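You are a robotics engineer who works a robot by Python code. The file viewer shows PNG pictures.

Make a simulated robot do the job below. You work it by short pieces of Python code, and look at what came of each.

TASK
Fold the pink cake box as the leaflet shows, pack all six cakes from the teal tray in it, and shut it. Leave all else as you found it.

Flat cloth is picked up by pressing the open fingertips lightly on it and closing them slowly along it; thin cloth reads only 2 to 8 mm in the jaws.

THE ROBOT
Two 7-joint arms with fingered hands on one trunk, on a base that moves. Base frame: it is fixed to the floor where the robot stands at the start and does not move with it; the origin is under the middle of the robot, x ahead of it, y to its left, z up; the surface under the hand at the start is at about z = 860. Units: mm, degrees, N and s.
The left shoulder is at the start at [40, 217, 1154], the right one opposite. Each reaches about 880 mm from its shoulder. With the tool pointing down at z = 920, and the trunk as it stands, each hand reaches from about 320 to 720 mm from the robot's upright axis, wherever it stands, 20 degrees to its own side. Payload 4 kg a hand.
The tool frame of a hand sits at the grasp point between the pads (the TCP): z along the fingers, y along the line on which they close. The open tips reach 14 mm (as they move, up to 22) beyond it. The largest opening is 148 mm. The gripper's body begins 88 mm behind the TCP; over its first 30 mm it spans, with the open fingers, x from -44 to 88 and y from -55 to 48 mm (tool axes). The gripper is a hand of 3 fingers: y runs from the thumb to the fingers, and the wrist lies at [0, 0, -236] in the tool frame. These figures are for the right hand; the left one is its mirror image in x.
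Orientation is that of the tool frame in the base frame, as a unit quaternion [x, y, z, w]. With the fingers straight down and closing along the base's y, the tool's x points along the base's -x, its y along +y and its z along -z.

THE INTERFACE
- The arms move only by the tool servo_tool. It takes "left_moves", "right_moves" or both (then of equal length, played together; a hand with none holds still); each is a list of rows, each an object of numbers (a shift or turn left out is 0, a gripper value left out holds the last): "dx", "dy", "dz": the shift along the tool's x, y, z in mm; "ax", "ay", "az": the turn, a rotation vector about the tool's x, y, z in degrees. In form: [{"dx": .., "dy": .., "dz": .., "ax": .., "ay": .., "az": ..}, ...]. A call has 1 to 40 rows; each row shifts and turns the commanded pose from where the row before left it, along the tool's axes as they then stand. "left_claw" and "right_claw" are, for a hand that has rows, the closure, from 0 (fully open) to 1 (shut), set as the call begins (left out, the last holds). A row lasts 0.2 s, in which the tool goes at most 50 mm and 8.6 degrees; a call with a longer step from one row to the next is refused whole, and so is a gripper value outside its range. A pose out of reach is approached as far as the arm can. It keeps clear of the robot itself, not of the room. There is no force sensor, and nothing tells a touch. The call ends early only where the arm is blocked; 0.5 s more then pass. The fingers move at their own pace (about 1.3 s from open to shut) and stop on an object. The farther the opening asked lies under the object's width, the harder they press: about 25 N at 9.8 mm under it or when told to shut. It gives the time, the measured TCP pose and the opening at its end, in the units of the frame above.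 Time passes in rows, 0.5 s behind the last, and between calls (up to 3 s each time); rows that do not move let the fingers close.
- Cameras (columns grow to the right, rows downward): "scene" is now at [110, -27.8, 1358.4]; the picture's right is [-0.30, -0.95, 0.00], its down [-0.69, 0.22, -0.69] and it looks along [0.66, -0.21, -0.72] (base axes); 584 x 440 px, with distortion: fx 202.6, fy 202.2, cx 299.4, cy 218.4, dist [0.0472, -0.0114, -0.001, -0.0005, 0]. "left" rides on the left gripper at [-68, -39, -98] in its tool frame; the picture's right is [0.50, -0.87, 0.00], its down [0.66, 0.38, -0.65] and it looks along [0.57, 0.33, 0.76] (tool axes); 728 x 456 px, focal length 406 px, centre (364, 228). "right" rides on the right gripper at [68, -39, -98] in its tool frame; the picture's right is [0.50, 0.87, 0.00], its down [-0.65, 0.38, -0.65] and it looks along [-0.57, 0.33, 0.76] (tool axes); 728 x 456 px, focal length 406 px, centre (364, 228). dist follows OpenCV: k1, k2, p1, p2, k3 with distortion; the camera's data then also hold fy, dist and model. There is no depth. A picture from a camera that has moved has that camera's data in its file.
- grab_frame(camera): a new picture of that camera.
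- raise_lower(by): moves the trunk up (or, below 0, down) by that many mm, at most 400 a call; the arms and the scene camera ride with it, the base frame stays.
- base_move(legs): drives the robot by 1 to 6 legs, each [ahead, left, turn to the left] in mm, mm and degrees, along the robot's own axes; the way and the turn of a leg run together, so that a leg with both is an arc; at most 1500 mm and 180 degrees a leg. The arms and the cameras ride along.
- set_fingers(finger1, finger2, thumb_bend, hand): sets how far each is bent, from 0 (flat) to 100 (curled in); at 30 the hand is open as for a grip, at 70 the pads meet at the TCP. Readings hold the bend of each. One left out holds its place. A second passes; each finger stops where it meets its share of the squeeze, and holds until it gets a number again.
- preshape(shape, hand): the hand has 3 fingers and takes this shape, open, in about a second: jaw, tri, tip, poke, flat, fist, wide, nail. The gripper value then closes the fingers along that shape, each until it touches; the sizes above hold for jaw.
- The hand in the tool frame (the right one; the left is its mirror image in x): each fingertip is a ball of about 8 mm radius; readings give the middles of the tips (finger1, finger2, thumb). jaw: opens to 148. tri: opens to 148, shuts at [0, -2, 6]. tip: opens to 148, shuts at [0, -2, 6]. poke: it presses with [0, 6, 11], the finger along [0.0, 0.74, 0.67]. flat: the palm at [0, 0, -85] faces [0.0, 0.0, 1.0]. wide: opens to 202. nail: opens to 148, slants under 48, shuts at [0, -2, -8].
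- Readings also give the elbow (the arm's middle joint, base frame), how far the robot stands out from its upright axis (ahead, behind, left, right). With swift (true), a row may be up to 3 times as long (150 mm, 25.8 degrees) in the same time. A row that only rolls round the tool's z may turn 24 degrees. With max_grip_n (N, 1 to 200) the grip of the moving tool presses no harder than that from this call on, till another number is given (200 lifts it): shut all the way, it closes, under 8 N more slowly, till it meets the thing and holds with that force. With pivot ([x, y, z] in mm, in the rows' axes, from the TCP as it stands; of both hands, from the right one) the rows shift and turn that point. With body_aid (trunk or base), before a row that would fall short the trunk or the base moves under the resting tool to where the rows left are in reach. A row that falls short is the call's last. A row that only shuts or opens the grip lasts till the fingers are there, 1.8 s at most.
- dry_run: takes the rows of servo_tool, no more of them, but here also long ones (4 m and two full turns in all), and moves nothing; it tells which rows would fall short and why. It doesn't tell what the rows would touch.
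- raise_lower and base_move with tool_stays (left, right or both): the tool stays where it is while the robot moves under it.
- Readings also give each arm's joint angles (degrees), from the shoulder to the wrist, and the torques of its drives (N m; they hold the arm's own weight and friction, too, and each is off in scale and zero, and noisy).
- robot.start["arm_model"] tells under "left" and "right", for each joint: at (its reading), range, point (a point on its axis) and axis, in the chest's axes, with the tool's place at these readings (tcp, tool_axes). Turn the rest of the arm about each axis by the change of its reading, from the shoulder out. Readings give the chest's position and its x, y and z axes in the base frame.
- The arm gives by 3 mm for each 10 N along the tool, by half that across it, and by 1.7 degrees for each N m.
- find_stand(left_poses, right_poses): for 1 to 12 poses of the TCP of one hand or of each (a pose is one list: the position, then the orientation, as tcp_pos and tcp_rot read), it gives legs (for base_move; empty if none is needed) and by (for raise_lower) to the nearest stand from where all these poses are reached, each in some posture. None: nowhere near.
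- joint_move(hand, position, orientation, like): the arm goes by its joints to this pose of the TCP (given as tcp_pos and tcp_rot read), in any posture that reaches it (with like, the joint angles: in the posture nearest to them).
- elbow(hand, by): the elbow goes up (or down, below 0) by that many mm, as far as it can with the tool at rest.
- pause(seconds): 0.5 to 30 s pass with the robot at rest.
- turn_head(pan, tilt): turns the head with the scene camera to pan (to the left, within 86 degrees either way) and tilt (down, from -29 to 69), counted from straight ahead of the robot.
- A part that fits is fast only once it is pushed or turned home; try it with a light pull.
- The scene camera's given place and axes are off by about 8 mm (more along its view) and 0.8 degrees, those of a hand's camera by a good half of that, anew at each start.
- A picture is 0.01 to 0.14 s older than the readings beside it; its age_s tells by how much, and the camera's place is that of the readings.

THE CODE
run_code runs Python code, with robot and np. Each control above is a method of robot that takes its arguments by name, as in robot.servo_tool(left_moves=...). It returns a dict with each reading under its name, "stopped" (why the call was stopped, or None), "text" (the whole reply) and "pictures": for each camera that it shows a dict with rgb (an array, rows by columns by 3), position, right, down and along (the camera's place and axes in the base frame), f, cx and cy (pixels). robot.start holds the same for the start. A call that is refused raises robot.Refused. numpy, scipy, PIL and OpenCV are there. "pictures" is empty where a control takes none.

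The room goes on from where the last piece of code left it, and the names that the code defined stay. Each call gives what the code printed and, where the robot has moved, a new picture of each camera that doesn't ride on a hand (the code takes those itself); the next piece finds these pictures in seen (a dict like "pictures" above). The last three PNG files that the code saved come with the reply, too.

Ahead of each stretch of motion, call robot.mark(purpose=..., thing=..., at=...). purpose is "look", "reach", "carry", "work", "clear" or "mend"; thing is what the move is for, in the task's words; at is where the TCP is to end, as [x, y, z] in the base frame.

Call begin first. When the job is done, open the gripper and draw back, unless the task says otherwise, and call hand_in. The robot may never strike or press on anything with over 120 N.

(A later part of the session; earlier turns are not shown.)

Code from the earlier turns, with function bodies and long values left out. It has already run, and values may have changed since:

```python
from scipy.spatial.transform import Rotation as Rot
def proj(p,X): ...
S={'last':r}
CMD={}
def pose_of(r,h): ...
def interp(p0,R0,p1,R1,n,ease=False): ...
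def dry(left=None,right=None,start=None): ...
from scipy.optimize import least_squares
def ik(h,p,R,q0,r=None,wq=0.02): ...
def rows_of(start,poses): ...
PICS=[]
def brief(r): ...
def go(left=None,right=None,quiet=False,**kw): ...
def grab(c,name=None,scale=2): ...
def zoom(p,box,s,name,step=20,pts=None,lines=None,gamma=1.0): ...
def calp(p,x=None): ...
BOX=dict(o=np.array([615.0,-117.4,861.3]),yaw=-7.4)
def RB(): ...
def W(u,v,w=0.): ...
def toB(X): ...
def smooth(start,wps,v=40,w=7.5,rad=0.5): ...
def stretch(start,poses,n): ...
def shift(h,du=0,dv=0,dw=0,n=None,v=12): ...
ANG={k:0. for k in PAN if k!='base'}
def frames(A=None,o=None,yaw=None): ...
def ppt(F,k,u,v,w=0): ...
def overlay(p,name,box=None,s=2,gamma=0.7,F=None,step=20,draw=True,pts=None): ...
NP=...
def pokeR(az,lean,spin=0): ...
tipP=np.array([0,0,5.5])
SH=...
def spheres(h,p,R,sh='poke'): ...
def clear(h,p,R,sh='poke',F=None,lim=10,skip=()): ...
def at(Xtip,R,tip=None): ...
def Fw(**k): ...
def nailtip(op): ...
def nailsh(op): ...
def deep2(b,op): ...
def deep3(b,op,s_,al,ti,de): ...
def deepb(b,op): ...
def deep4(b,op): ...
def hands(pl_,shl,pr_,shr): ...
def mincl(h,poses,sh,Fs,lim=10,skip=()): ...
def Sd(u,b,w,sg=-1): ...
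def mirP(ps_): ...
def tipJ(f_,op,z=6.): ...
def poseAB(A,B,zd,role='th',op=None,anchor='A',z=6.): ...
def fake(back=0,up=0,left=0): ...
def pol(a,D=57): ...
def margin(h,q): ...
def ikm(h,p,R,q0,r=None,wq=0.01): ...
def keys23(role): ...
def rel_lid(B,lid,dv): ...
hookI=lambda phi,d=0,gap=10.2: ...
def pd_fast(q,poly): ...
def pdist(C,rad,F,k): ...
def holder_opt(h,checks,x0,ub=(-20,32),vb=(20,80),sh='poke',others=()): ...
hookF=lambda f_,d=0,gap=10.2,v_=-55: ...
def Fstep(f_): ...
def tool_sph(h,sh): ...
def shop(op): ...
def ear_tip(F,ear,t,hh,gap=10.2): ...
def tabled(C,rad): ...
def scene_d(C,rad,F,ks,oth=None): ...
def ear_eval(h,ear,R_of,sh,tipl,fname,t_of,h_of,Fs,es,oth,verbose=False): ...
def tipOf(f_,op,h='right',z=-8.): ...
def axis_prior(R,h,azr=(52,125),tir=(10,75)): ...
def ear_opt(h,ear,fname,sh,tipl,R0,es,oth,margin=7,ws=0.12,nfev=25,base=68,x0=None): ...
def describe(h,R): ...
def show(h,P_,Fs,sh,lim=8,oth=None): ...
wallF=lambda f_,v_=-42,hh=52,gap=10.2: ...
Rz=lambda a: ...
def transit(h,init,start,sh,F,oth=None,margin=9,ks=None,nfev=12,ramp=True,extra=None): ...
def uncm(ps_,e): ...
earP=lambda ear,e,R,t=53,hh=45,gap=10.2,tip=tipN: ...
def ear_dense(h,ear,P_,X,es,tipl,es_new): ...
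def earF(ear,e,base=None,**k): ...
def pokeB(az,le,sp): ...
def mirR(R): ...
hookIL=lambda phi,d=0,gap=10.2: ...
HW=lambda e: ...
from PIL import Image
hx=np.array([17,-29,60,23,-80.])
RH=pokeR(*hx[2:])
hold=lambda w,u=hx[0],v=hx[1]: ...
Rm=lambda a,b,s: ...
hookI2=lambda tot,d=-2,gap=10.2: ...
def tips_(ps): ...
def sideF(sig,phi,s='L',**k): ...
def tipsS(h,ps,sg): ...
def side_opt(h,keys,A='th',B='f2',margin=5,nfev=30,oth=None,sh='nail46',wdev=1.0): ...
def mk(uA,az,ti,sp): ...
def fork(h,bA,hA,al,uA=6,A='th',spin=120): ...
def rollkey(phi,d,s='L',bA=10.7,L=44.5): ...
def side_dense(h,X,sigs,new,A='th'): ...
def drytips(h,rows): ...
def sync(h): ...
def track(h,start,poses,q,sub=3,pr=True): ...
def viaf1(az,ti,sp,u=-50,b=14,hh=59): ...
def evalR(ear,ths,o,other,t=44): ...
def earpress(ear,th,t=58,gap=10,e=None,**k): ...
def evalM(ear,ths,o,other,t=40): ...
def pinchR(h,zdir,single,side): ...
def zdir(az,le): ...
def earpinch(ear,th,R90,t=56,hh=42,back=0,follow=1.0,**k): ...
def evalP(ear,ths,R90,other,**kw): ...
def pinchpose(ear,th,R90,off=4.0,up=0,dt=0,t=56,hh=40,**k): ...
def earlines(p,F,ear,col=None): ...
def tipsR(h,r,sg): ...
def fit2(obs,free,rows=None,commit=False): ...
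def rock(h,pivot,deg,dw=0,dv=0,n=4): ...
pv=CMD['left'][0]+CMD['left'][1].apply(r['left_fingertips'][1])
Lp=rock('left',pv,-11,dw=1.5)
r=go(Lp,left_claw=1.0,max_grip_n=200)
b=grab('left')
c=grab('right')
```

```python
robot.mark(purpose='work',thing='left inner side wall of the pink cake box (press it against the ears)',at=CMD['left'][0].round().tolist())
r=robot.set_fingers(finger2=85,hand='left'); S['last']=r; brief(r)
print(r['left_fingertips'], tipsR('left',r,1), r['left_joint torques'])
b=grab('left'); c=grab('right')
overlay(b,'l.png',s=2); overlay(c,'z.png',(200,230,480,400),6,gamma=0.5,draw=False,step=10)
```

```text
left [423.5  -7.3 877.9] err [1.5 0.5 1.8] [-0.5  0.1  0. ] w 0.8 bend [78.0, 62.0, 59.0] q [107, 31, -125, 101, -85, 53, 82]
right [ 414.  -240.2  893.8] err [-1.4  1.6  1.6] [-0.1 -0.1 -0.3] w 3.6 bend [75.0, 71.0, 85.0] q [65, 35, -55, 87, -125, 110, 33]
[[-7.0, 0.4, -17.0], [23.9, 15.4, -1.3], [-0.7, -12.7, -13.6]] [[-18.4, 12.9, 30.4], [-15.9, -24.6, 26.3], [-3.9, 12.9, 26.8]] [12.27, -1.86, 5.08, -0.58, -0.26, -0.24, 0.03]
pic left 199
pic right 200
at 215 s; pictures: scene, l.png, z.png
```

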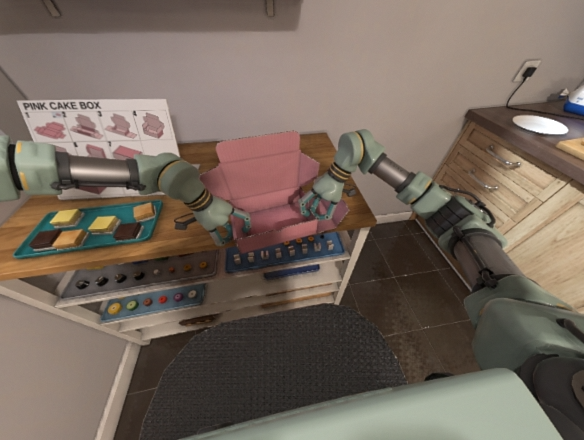

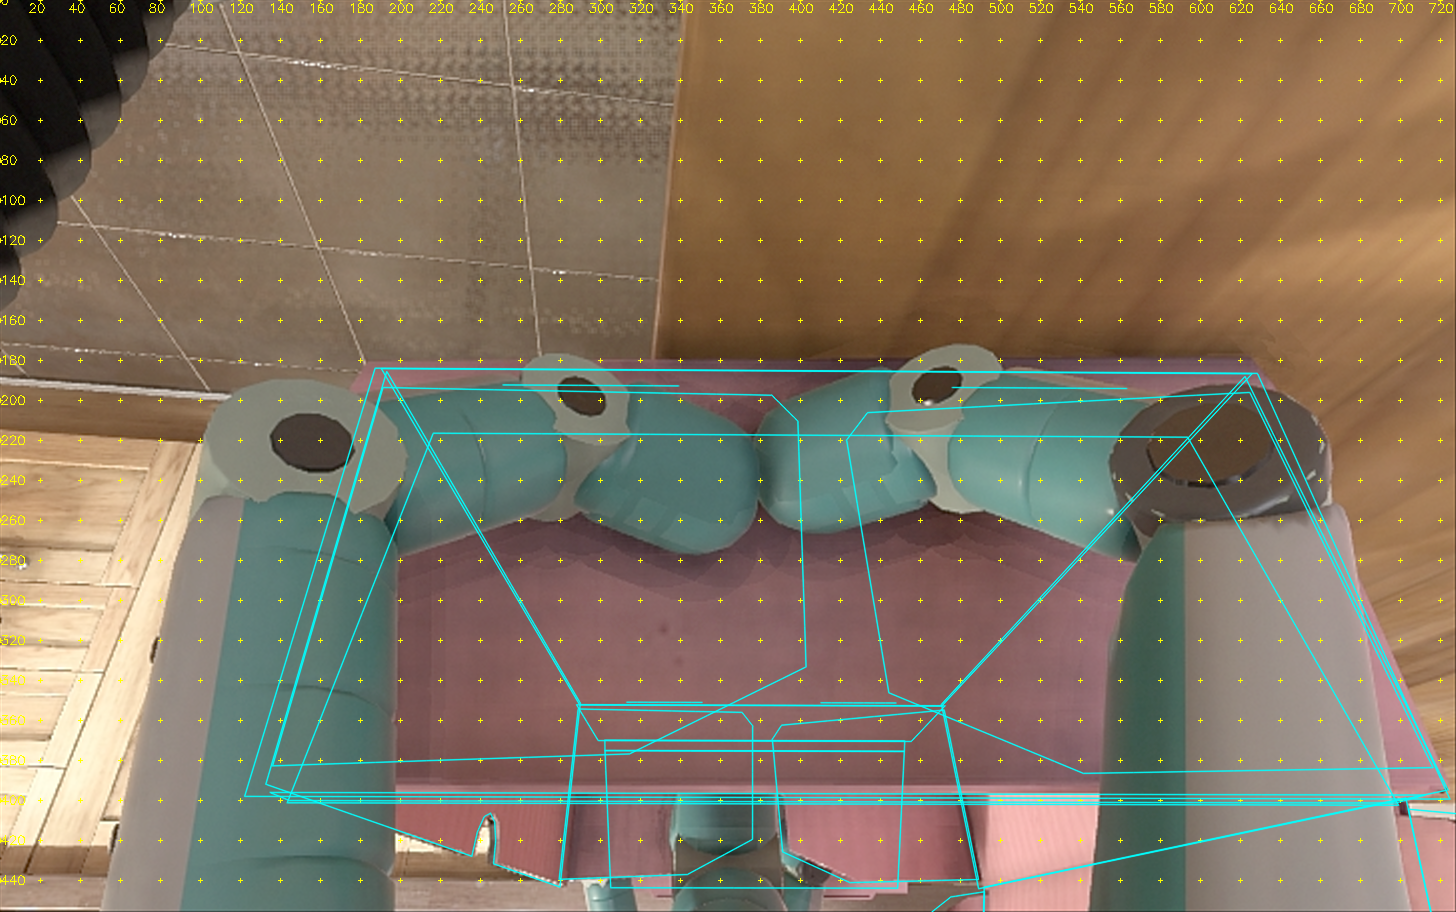

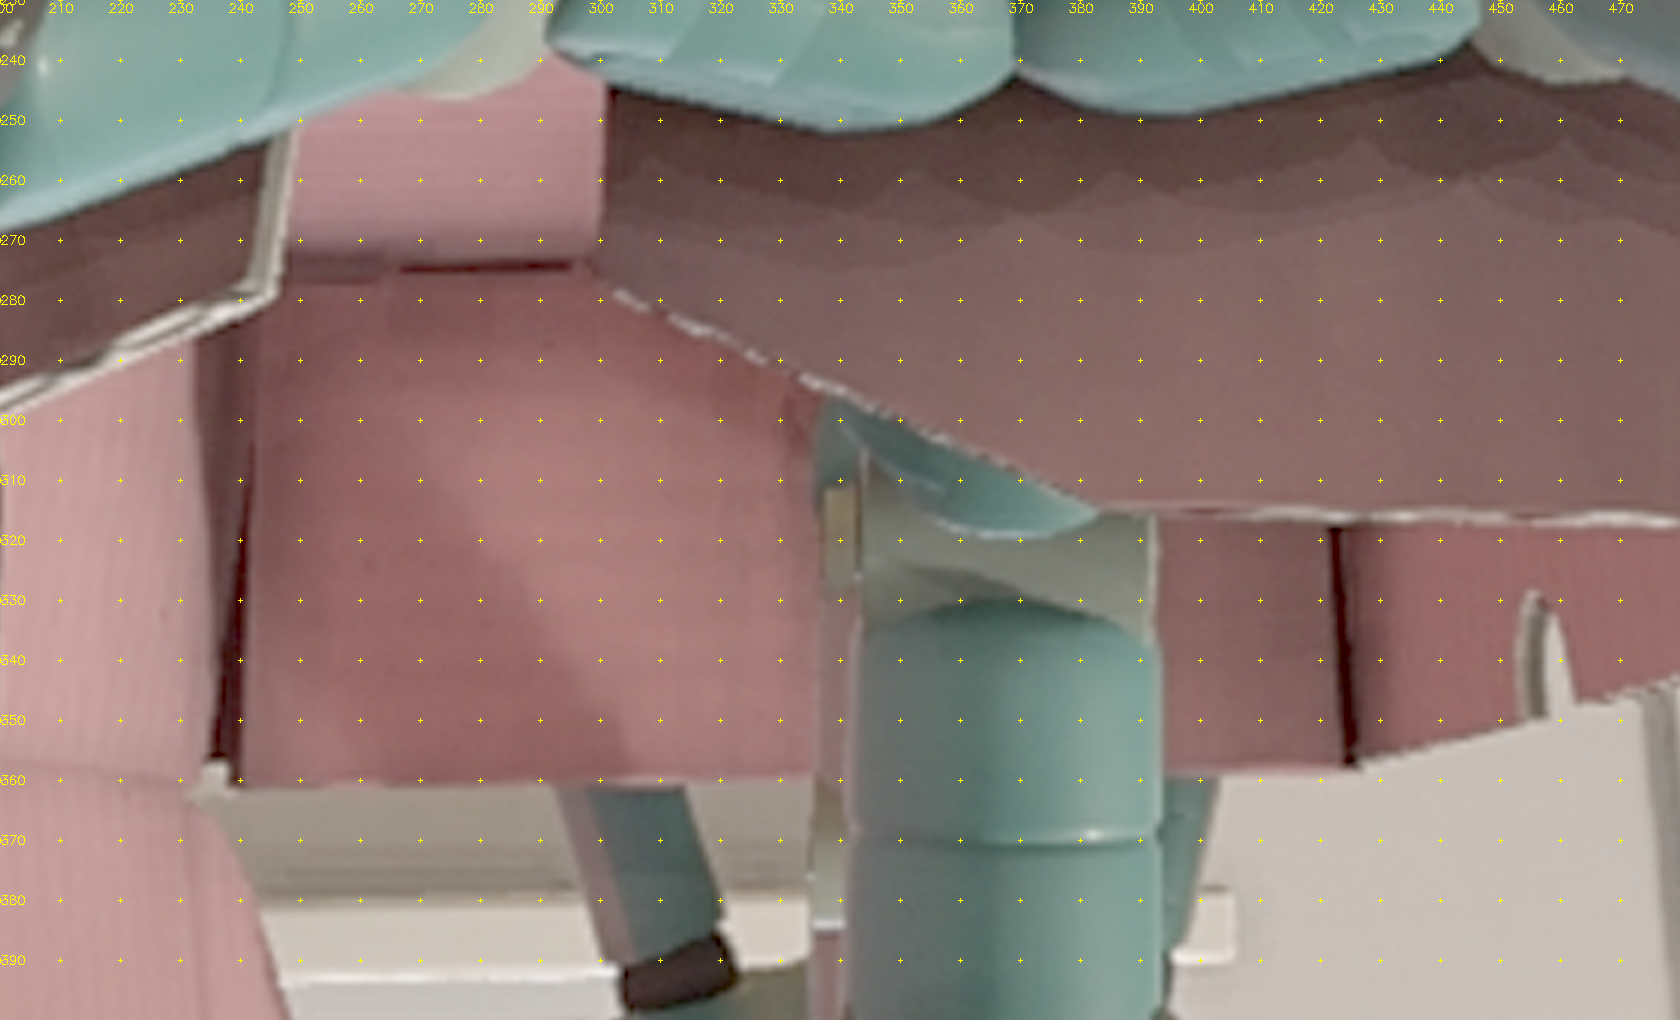

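```python
ANG.update(F=87,B=86,oL=88,sL=92,iL=70,eFR=90,eBR=83)
Fq=frames(); Lnow=pose_of(r,'left')
SH['nail0']={'th':[(8,-8.5),(28,-17.5),(48,-46),(42,-92)],'f':[(8,-8.5),(28,-17.5),(48,-46),(42,-92)]}
SH['nowL']={'th':[(13,-13),(34,-19),(52,-46),(42,-92)],'f':[(28,-2),(46,-15),(62,-47),(42,-92)]}
tip0=np.array([0,0,-8.5])
for o in [(50,22,-120),(60,22,-120),(70,24,-120),(45,18,-120)]:
    for uv in [(-16,10),(-16,0),(-16,-15)]:
        ps=at(W(*uv,10),pokeB(*o),tip0); print(o,uv,clear('right',*ps,'nail0',F=Fq,lim=18,skip=('base',)),hands(Lnow,'nowL',ps,'nail0'),ik('right',*ps,r['right_joint angles'])[0].round())
print(clear('right',*ps,'nail0',F=Fq,lim=8))
```

```text
(50, 22, -120) (-16, 10) {'F:f11': -3.2, 'F:f12': -5.4, 'F:palm': 6.5, 'F:cam': -5.4, 'eFR:cam': 15.2, 'table:th0': 1.7, 'table:th1': 6.3, 'table:f10': 1.7, 'table:f11': 6.9, 'table:f20': 6.2} (27.7, 'f21', 'f21') [  58.   17.  -55.  100. -161.  115.   89.]
(50, 22, -120) (-16, 0) {'F:f11': -3.2, 'F:f12': -6.2, 'F:palm': 6.5, 'F:cam': -5.4, 'eFR:cam': 6.6, 'table:th0': 1.7, 'table:th1': 6.3, 'table:f10': 1.7, 'table:f11': 6.6, 'table:f20': 6.2} (36.9, 'f21', 'f21') [  57.   18.  -54.  100. -160.  115.   88.]
(50, 22, -120) (-16, -15) {'F:f11': -3.2, 'F:f12': -6.2, 'F:palm': 6.5, 'F:cam': -5.4, 'eFR:cam': -2.9, 'table:th0': 1.7, 'table:th1': 6.3, 'table:f10': 1.7, 'table:f11': 6.3, 'table:f20': 6.2} (51.1, 'f21', 'f21') [  57.   20.  -54.  100. -159.  115.   87.]
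(60, 22, -120) (-16, 10) {'F:f11': -2.2, 'F:f12': -3.5, 'F:palm': 8.0, 'F:cam': -15.5, 'eFR:cam': 0.1, 'table:th0': 1.7, 'table:th1': 6.3, 'table:f10': 1.7, 'table:f11': 6.7, 'table:f20': 6.2} (23.4, 'f21', 'f21') [  59.   18.  -56.   97. -154.  112.   80.]
(60, 22, -120) (-16, 0) {'F:f11': -2.2, 'F:f12': -3.5, 'F:palm': 8.0, 'F:cam': -15.5, 'eFR:cam': -9.2, 'table:th0': 1.7, 'table:th1': 6.3, 'table:f10': 1.7, 'table:f11': 6.5, 'table:f20': 6.2} (32.8, 'f21', 'f21') [  59.   19.  -56.   97. -153.  112.   79.]
(60, 22, -120) (-16, -15) {'F:f11': -2.2, 'F:f12': -3.5, 'F:palm': 8.0, 'F:cam': -12.8, 'eFR:cam': -12.0, 'table:th0': 1.7, 'table:th1': 6.3, 'table:f10': 1.7, 'table:f11': 6.3, 'table:f20': 6.2} (47.2, 'f21', 'f21') [  59.   21.  -55.   98. -152.  112.   78.]
(70, 24, -120) (-16, 10) {'F:f11': 0.1, 'F:f12': 0.1, 'F:palm': 8.9, 'F:cam': 1.8, 'eFR:cam': -11.4, 'table:th0': 1.6, 'table:th1': 5.7, 'table:f10': 1.6, 'table:f11': 5.9, 'table:f20': 6.5} (21.3, 'f21', 'f21') [  60.   19.  -56.   94. -147.  108.   70.]
(70, 24, -120) (-16, 0) {'F:f11': 0.1, 'F:f12': 0.1, 'F:palm': 8.9, 'F:cam': 1.8, 'eFR:cam': -17.9, 'table:th0': 1.6, 'table:th1': 5.7, 'table:f10': 1.6, 'table:f11': 5.8, 'table:f20': 6.5} (31.0, 'f21', 'f21') [  60.   20.  -56.   95. -146.  108.   69.]
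(70, 24, -120) (-16, -15) {'F:f11': 0.1, 'F:f12': 0.1, 'F:palm': 8.9, 'F:cam': 7.3, 'eFR:cam': -3.2, 'table:th0': 1.6, 'table:th1': 5.7, 'table:f10': 1.6, 'table:f11': 5.7, 'table:f20': 6.5} (45.7, 'f21', 'f21') [  59.   22.  -55.   95. -145.  108.   68.]
(45, 18, -120) (-16, 10) {'F:f11': -1.6, 'F:f12': -3.4, 'F:palm': 12.3, 'F:cam': 2.0, 'table:th0': 2.0, 'table:th1': 7.4, 'table:f10': 2.0, 'table:f11': 7.9, 'table:f20': 5.7} (28.9, 'f21', 'f22') [  60.   16.  -58.   98. -163.  120.   93.]
(45, 18, -120) (-16, 0) {'F:f11': -1.6, 'F:f12': -2.8, 'F:palm': 10.5, 'F:cam': 2.0, 'table:th0': 2.0, 'table:th1': 7.4, 'table:f10': 2.0, 'table:f11': 7.7, 'table:f20': 5.7} (38.2, 'f21', 'f22') [  60.   17.  -57.   98. -163.  119.   92.]
(45, 18, -120) (-16, -15) {'F:f11': -1.6, 'F:f12': -4.0, 'F:palm': 10.5, 'F:cam': 2.0, 'eFR:cam': 9.2, 'table:th0': 2.0, 'table:th1': 7.4, 'table:f10': 2.0, 'table:f11': 7.4, 'table:f20': 5.7} (52.0, 'f21', 'f21') [  60.   19.  -56.   99. -162.  119.   91.]
{'base:th0': 0.3, 'base:th1': 5.7, 'base:f10': 0.3, 'base:f11': 5.7, 'base:f20': 4.0, 'F:f11': -1.6, 'F:f12': -4.0, 'F:cam': 2.0, 'table:th0': 2.0, 'table:th1': 7.4, 'table:f10': 2.0, 'table:f11': 7.4, 'table:f20': 5.7}
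at 215 s; pictures: none, as the robot has not moved
```

```python
import time, inspect
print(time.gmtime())
for c in ['scene','left','right']:
    grab(c)
print(len(PICS))
print(S['last']['text'])
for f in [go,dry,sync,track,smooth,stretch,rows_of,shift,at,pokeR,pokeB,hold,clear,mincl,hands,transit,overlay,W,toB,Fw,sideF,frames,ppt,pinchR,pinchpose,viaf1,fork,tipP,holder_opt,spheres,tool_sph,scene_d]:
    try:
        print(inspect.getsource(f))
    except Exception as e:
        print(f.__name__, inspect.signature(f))
```

```text
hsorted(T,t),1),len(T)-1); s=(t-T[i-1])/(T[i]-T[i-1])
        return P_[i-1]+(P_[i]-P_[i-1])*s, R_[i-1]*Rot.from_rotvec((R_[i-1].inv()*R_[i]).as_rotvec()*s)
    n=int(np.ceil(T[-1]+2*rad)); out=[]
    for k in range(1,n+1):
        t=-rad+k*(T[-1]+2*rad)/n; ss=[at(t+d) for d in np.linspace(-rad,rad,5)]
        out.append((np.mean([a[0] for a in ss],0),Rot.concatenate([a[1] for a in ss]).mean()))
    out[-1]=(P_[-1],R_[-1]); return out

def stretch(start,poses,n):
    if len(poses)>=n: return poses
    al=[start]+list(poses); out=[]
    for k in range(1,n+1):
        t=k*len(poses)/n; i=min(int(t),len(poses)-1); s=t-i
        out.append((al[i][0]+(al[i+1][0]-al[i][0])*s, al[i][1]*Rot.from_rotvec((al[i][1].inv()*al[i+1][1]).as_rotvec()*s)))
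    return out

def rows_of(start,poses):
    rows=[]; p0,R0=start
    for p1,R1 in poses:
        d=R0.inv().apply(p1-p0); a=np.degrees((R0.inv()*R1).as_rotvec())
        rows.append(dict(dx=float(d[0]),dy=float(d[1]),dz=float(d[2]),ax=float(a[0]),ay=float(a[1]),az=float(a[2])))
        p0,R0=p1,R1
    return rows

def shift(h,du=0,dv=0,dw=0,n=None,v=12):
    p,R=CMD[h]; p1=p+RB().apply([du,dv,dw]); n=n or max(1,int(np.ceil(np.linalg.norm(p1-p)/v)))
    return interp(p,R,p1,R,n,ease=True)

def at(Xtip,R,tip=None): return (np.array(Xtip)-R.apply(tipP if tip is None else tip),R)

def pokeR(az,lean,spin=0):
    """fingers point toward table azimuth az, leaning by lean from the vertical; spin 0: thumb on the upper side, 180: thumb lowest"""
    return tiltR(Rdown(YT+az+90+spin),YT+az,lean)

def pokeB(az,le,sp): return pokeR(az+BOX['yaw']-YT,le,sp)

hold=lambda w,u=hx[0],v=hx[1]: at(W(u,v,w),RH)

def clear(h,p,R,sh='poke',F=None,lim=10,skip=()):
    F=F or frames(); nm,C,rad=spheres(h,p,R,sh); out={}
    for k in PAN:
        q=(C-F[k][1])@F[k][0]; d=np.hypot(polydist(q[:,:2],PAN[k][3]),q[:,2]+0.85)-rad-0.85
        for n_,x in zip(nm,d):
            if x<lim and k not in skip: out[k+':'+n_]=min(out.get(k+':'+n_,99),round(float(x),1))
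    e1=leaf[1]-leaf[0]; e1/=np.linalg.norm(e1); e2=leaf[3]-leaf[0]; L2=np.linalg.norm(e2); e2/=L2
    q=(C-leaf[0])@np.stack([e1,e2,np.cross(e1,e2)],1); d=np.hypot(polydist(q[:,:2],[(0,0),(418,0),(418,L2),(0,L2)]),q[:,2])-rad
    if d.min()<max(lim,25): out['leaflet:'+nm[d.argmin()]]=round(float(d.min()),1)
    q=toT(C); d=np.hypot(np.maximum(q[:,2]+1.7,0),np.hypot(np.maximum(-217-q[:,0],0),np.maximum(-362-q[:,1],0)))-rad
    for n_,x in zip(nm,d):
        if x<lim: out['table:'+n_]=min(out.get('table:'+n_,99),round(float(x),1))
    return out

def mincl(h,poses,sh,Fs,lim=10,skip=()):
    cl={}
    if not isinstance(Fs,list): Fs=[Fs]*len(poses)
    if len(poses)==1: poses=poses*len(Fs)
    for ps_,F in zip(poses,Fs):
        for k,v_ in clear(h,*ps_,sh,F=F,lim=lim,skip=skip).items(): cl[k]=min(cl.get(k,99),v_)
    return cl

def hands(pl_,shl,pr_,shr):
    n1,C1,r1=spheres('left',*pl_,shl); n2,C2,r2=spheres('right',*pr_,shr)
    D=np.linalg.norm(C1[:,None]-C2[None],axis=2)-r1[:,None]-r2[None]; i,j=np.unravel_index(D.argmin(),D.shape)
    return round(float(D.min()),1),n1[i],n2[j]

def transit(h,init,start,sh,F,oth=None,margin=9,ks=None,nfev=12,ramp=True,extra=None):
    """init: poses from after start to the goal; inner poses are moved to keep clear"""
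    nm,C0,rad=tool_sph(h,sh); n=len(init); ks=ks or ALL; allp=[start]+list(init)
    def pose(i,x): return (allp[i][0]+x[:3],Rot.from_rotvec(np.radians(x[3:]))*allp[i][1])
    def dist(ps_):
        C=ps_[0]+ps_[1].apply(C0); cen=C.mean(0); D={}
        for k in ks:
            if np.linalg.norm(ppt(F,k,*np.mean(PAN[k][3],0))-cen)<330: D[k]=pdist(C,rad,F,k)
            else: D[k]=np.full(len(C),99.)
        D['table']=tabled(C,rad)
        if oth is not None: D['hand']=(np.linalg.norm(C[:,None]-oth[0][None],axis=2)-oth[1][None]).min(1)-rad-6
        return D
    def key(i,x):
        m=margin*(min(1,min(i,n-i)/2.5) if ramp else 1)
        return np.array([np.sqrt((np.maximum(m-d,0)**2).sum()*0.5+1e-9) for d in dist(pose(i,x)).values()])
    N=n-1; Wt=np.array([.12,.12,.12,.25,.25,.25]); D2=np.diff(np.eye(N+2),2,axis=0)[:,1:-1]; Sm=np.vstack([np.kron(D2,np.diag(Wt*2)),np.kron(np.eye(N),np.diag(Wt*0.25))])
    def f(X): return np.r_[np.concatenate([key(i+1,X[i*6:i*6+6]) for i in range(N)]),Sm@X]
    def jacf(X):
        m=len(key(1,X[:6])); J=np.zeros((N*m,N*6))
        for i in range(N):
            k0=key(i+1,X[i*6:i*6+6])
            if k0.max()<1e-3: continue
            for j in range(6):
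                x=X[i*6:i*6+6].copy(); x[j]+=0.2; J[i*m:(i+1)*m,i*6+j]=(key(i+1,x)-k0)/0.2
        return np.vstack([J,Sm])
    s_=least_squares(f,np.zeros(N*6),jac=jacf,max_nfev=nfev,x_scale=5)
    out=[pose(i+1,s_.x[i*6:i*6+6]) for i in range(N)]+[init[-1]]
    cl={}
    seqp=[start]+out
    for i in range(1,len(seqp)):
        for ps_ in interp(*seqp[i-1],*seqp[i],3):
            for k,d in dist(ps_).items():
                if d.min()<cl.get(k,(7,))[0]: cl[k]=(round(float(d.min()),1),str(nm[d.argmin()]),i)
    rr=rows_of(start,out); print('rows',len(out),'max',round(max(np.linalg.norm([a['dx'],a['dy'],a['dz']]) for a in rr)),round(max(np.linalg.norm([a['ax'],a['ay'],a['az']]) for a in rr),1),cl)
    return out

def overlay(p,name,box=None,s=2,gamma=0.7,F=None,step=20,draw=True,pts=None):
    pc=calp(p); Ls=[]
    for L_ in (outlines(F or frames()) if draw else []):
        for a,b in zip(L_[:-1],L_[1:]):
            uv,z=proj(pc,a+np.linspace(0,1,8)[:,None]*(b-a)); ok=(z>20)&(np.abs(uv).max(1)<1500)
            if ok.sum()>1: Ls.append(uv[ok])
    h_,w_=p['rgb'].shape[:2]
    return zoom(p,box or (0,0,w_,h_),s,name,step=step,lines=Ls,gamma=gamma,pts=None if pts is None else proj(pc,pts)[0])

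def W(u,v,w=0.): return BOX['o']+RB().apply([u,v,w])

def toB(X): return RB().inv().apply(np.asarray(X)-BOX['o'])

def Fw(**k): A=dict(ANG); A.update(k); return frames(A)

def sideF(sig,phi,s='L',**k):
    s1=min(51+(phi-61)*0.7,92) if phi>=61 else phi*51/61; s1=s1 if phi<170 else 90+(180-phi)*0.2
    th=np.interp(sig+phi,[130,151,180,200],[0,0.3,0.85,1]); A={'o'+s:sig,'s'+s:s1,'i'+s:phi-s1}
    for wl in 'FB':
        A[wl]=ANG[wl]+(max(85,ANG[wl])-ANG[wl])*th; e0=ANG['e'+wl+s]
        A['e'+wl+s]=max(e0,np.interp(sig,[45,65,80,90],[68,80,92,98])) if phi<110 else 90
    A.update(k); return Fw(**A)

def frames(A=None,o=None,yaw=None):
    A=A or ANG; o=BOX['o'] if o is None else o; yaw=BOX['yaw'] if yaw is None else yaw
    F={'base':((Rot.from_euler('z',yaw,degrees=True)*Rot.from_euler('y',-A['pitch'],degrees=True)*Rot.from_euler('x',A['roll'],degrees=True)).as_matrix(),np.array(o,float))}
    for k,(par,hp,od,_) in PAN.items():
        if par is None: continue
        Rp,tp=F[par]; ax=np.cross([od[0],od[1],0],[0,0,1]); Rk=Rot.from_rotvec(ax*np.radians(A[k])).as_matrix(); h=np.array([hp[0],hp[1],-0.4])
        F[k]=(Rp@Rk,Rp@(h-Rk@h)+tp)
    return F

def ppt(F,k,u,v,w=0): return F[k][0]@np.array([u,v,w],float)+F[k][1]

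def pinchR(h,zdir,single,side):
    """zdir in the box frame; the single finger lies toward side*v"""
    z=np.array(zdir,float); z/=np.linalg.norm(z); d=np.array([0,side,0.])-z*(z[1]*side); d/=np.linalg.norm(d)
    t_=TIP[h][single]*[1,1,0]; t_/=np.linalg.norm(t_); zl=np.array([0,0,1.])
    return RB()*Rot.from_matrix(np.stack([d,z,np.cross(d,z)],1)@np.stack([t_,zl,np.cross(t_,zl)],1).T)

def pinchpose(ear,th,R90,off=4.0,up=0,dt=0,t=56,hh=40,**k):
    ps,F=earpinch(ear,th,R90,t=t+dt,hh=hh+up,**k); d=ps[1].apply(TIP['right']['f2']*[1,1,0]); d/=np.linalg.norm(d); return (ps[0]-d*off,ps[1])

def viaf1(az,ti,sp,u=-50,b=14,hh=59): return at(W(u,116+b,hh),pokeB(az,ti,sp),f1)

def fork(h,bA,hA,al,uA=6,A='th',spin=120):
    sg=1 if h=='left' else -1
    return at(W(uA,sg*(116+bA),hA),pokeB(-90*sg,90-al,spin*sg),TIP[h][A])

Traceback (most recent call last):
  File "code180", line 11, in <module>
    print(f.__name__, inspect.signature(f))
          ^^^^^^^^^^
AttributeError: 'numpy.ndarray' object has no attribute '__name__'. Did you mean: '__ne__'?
at 215 s; pictures: none, as the robot has not moved
```

```python
overlay(PICS[201],'a.png',(150,110,380,280),7,draw=False)
overlay(PICS[202],'b.png',None,2,draw=False,step=50)
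overlay(PICS[203],'c.png',None,2,draw=False,step=50)
print([PICS[i]['cam'] for i in (201,202,203)])
```

```text
['scene', 'left', 'right']
at 215 s; pictures: a.png, b.png, c.png
```

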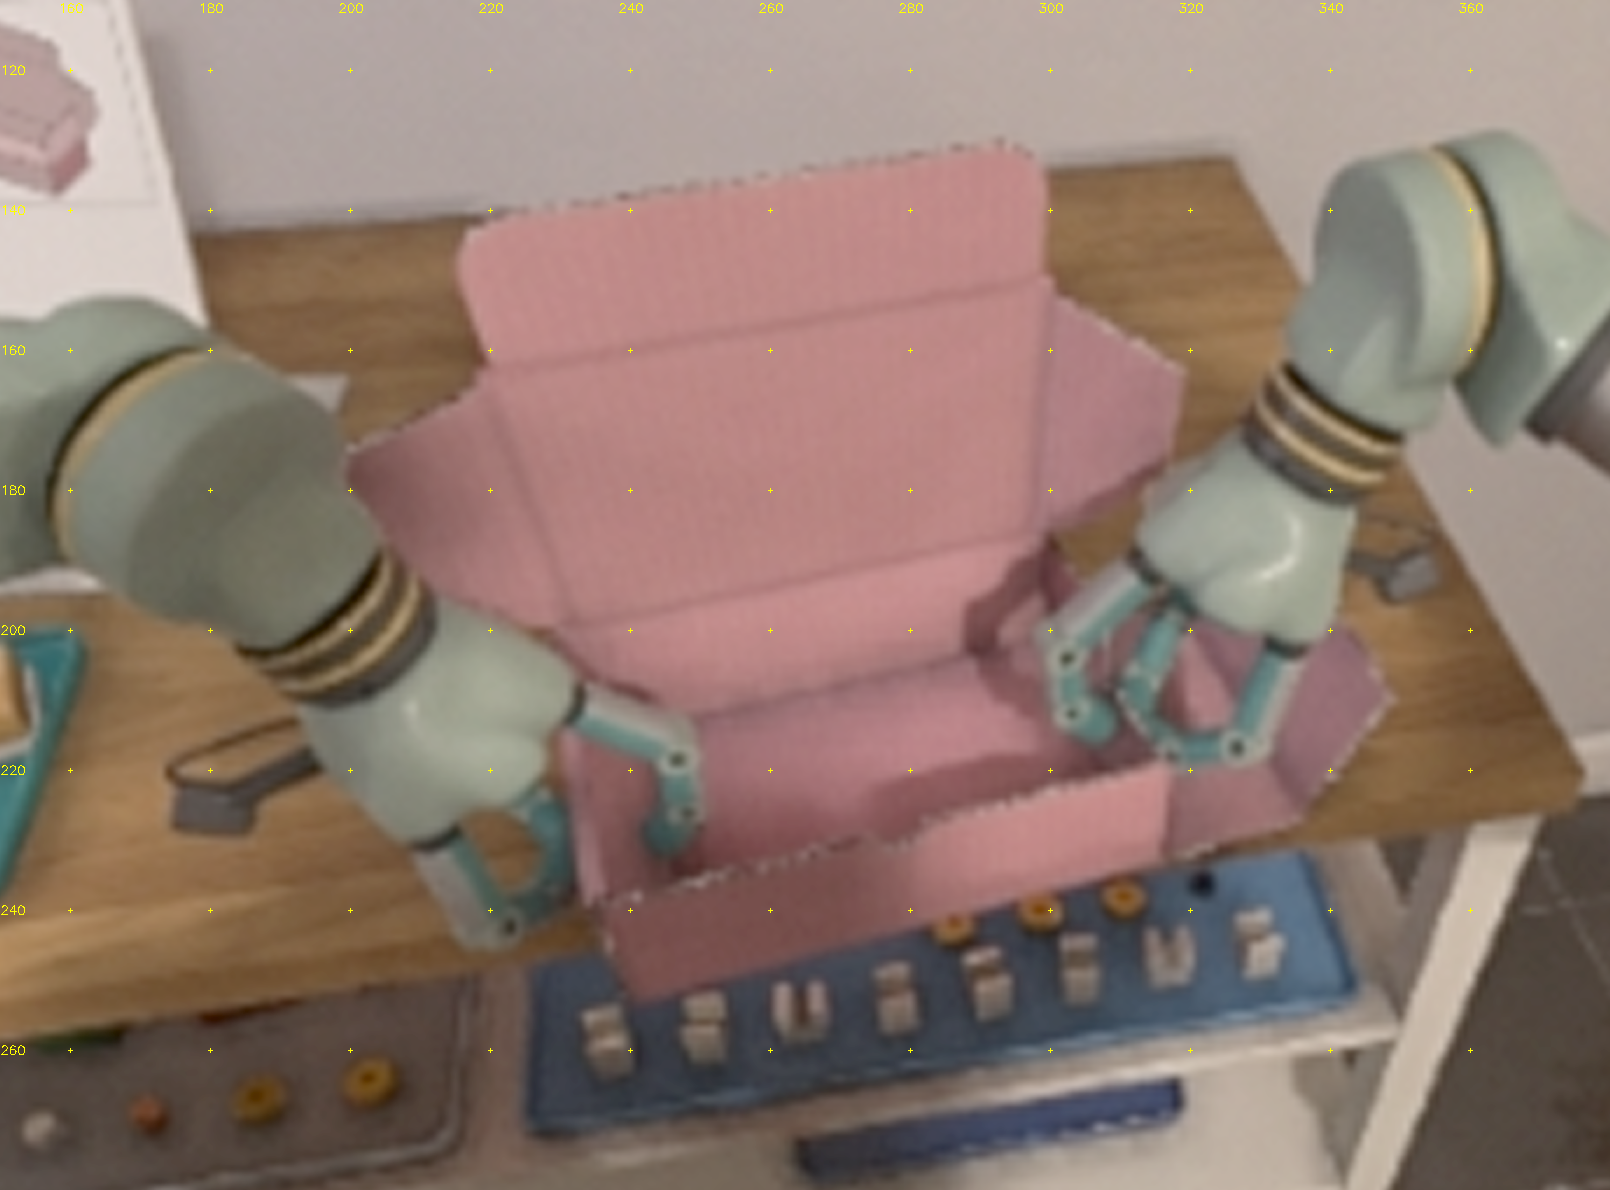

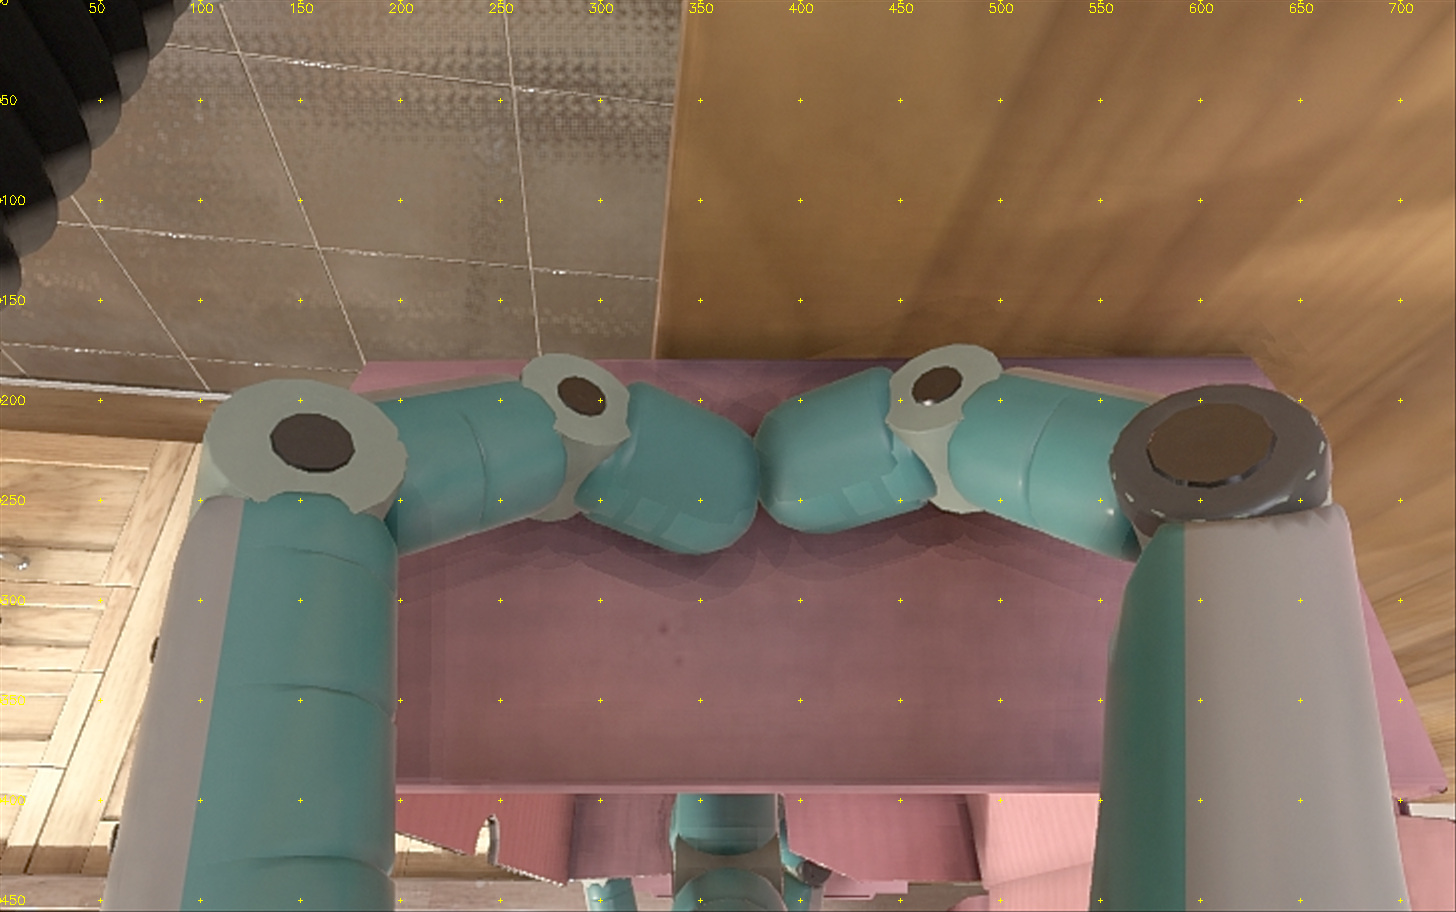

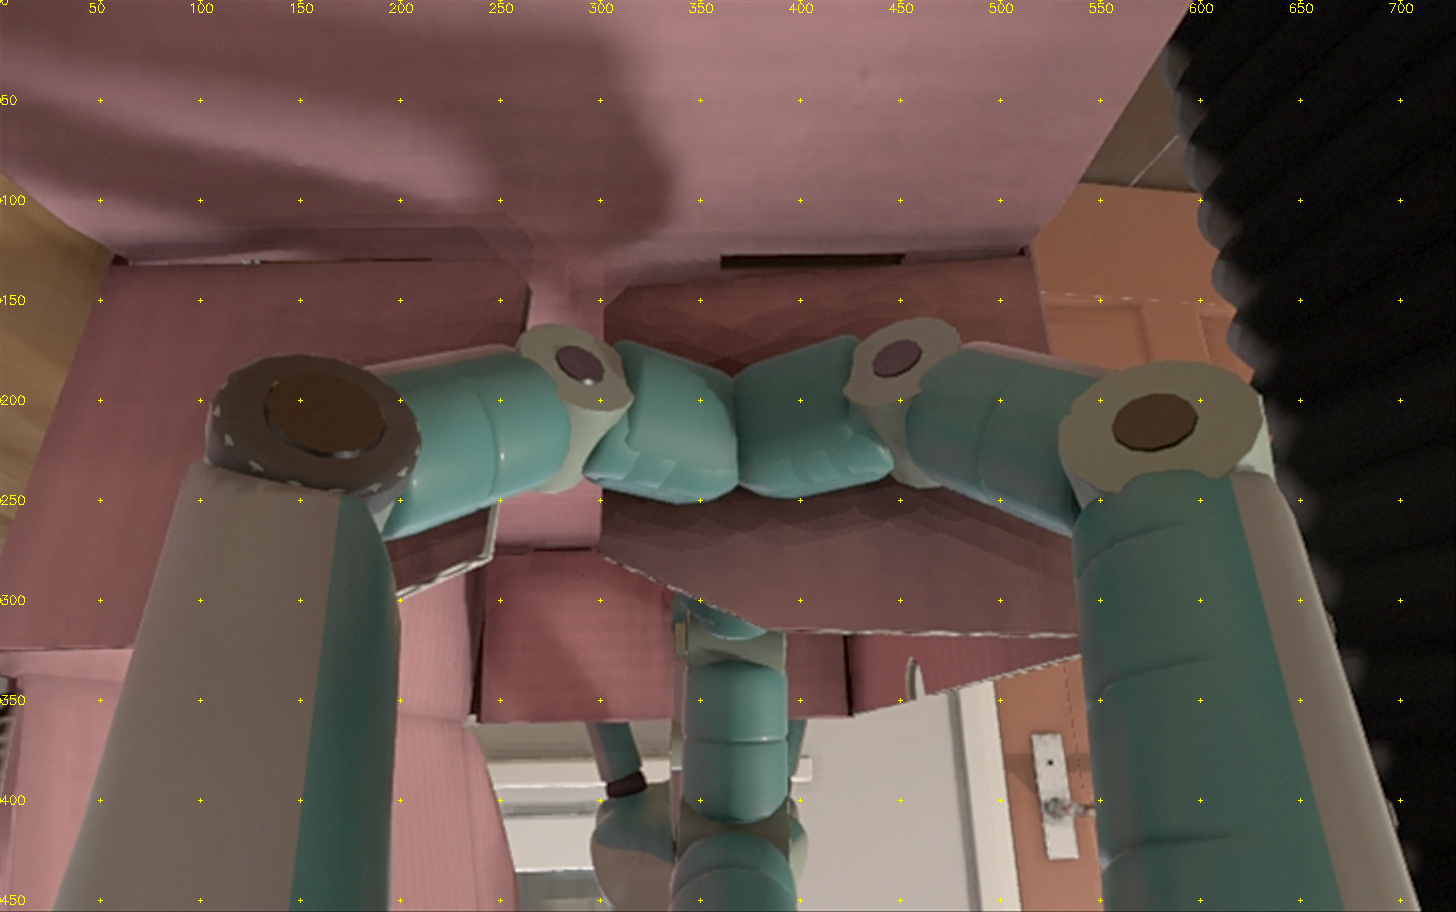

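```python
overlay(PICS[203],'a.png',(190,240,350,380),9,draw=False,step=10)
overlay(PICS[201],'b.png',(215,190,275,255),20,draw=False,step=5)
print(RH.as_quat(), hx, describe('right',RH))
print(SH['poke'],SH['nail0'],SH['nowL'])
```

```text
[-0.50982011  0.83686073  0.07258272  0.18568609] [ 17. -29.  60.  23. -80.] (52, 23, -80)
{'th': [(0, 5), (16, -12), (31, -42), (40, -92)], 'f': [(18, -30), (39.5, -27.5), (65, -50), (42, -92)]} {'th': [(8, -8.5), (28, -17.5), (48, -46), (42, -92)], 'f': [(8, -8.5), (28, -17.5), (48, -46), (42, -92)]} {'th': [(13, -13), (34, -19), (52, -46), (42, -92)], 'f': [(28, -2), (46, -15), (62, -47), (42, -92)]}
at 215 s; pictures: a.png, b.png
```

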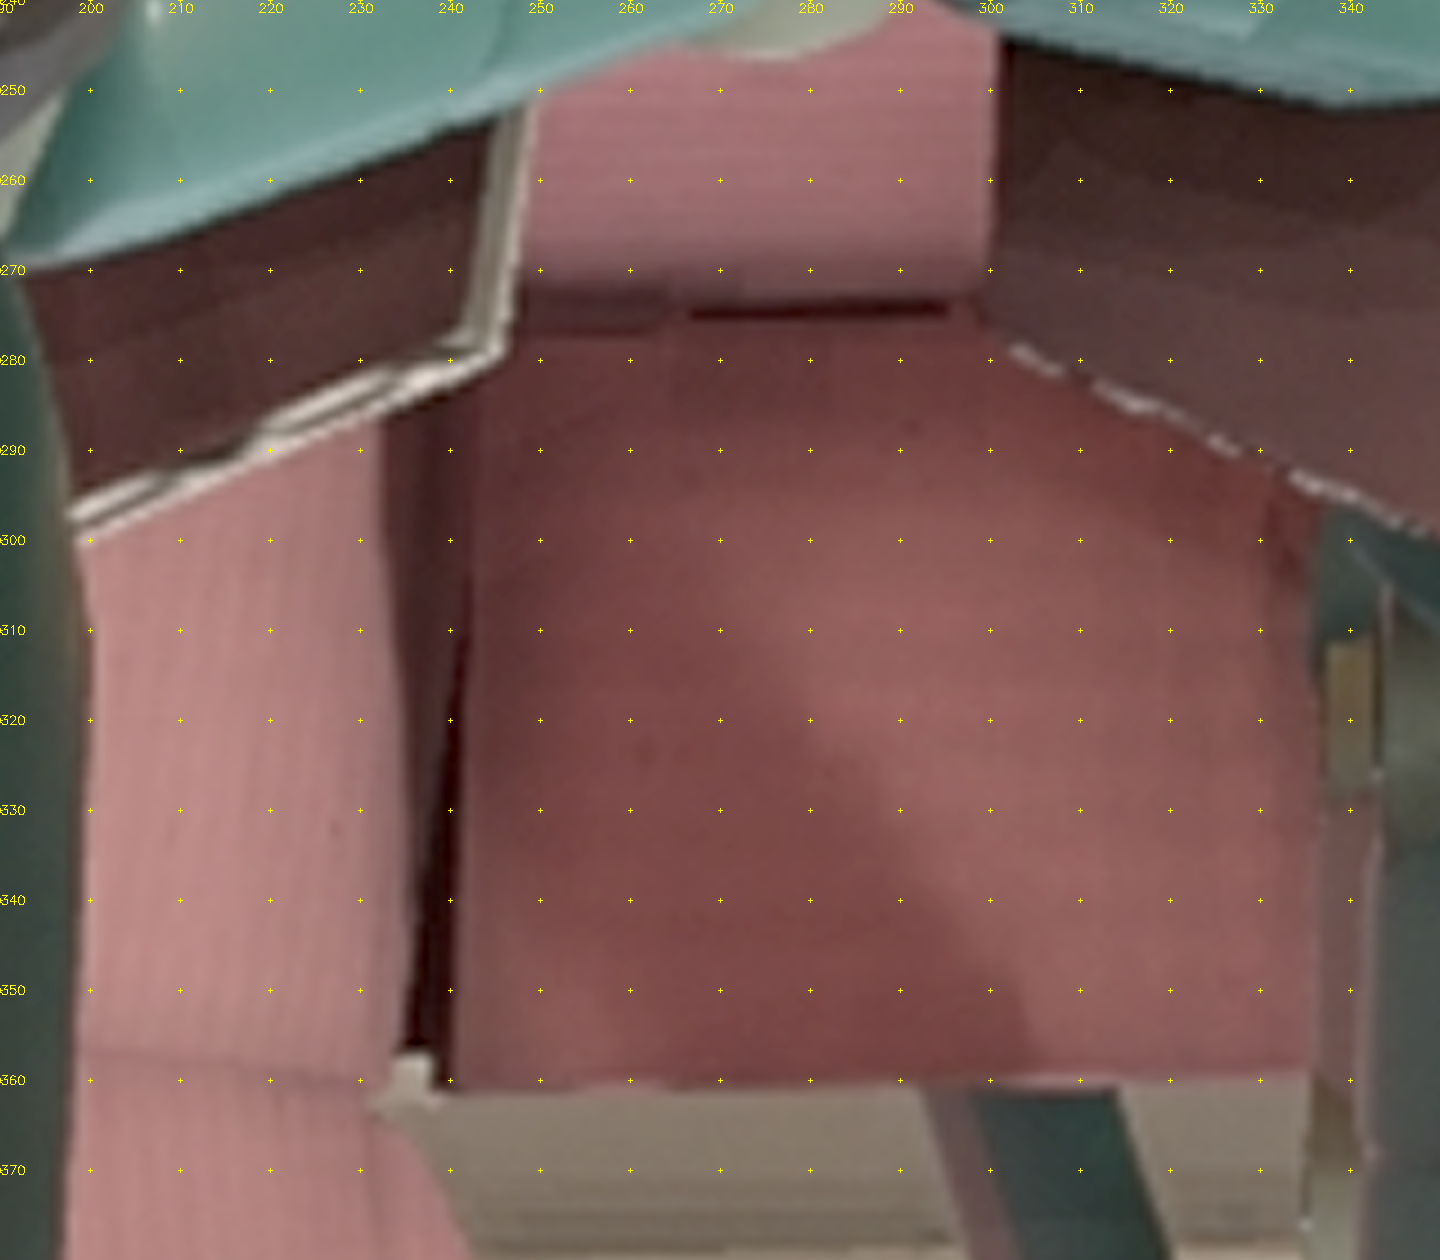

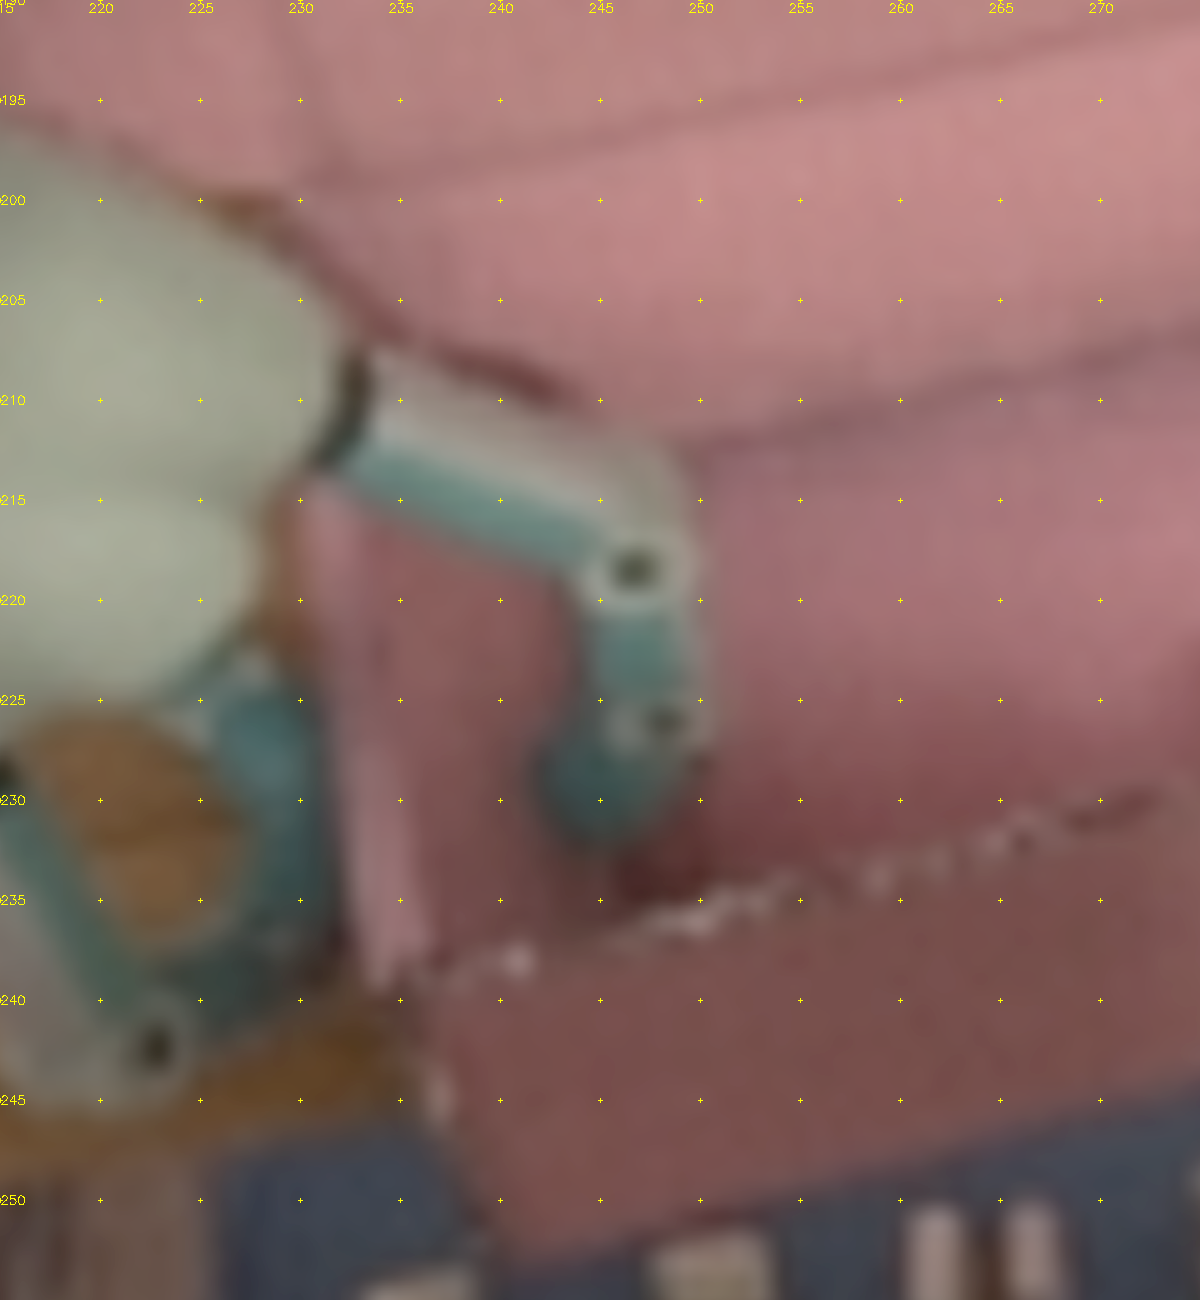

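```python
print(describe('right',CMD['right'][1]), toB(CMD['right'][0]).round(1), toB(CMD['left'][0]).round(1))
F=frames()
pl=pose_of(S['last'],'left')
def holdn(x,w=8.5): return at(W(x[0],x[1],w),pokeB(x[2],x[3],x[4]),np.array([0,0,-8.5]))
res=[]
for u in (-16,-8,0):
  for v in (-35,-20):
    for az in (45,60,75,90,105):
      for le in (8,14,20):
        for sp in (-150,-135,-120,-105,-90,-75,-60):
            ps=holdn((u,v,az,le,sp))
            nm,C,rad=spheres('right',*ps,'nail0')
            d={k:pdist(C,rad,F,k).min() for k in ('F','B','lid','fR','eFR','eBR','iL')}
            d['hand']=hands(pl,'nowL',ps,'nail0')[0]-8
            res.append((min(d.values()),u,v,az,le,sp,np.degrees((ps[1]*CMD['right'][1].inv()).magnitude()),min(d,key=d.get)))
for u in (-16,-8,0):
    rs=sorted([r for r in res if r[1]==u],key=lambda r:-(min(r[0],16)-0.1*r[6]))[:6]
    for r in rs: print([round(x,1) if not isinstance(x,str) else x for x in r])
```

```text
(93, 29, -122) [ -23.9 -116.5   30.4] [-16.  117.4  14.3]
[np.float64(15.9), -16, -35, 75, 14, -90, np.float64(22.3), 'F']
[np.float64(16.1), -16, -35, 90, 8, -105, np.float64(25.4), 'lid']
[np.float64(16.1), -16, -20, 90, 8, -105, np.float64(25.4), 'lid']
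[np.float64(17.0), -16, -35, 75, 8, -90, np.float64(26.1), 'F']
[np.float64(17.0), -16, -20, 75, 8, -90, np.float64(26.1), 'F']
[np.float64(15.8), -16, -20, 60, 8, -75, np.float64(27.3), 'F']
[np.float64(16.4), -8, -35, 75, 14, -105, np.float64(16.1), 'F']
[np.float64(15.4), -8, -35, 75, 20, -105, np.float64(11.5), 'F']
[np.float64(16.3), -8, -35, 75, 8, -105, np.float64(21.4), 'lid']
[np.float64(16.3), -8, -20, 75, 8, -105, np.float64(21.4), 'lid']
[np.float64(17.0), -8, -35, 75, 14, -90, np.float64(22.3), 'eBR']
[np.float64(16.2), -8, -35, 60, 8, -90, np.float64(22.5), 'F']
[np.float64(16.6), 0, -35, 60, 20, -90, np.float64(16.0), 'eFR']
[np.float64(22.0), 0, -35, 60, 14, -90, np.float64(18.6), 'eFR']
[np.float64(19.4), 0, -35, 45, 14, -75, np.float64(21.9), 'F']
[np.float64(15.9), 0, -35, 60, 8, -90, np.float64(22.5), 'lid']
[np.float64(15.9), 0, -20, 60, 8, -90, np.float64(22.5), 'lid']
[np.float64(16.5), 0, -35, 60, 20, -75, np.float64(23.4), 'eFR']
at 215 s; pictures: none, as the robot has not moved
```

```python
HX=[-8,-30,75,14,-100]
p0,R0=CMD['right']
hp=holdn(HX,10)
up1=(p0+RB().apply([0,4,46]),R0)
seg1=[CMD['right']]*1+interp(p0,R0,*up1,4,ease=True)
print(mincl('right',seg1,'nail32',F,lim=8))
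mid=(holdn(HX,78)[0]+RB().apply([0,-8,0]),hp[1])
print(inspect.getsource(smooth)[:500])
oth=spheres('left',*pl,'nowL')[1:]
init=smooth(up1,[(up1[0]+RB().apply([4,40,8]),R0),mid,holdn(HX,30)],) if False else None
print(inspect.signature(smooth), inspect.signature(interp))
```

```text
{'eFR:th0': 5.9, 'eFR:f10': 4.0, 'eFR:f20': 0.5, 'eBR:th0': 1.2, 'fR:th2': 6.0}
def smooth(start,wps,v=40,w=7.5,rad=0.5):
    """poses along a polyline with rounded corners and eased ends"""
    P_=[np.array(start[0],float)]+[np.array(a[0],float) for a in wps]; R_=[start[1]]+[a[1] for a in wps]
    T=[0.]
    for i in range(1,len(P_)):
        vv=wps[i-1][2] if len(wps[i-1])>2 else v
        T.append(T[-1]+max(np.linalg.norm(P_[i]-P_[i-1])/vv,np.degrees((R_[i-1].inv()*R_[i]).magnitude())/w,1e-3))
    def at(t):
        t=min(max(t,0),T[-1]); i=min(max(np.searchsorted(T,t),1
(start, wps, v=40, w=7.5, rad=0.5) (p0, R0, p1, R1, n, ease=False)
at 215 s; pictures: none, as the robot has not moved
```

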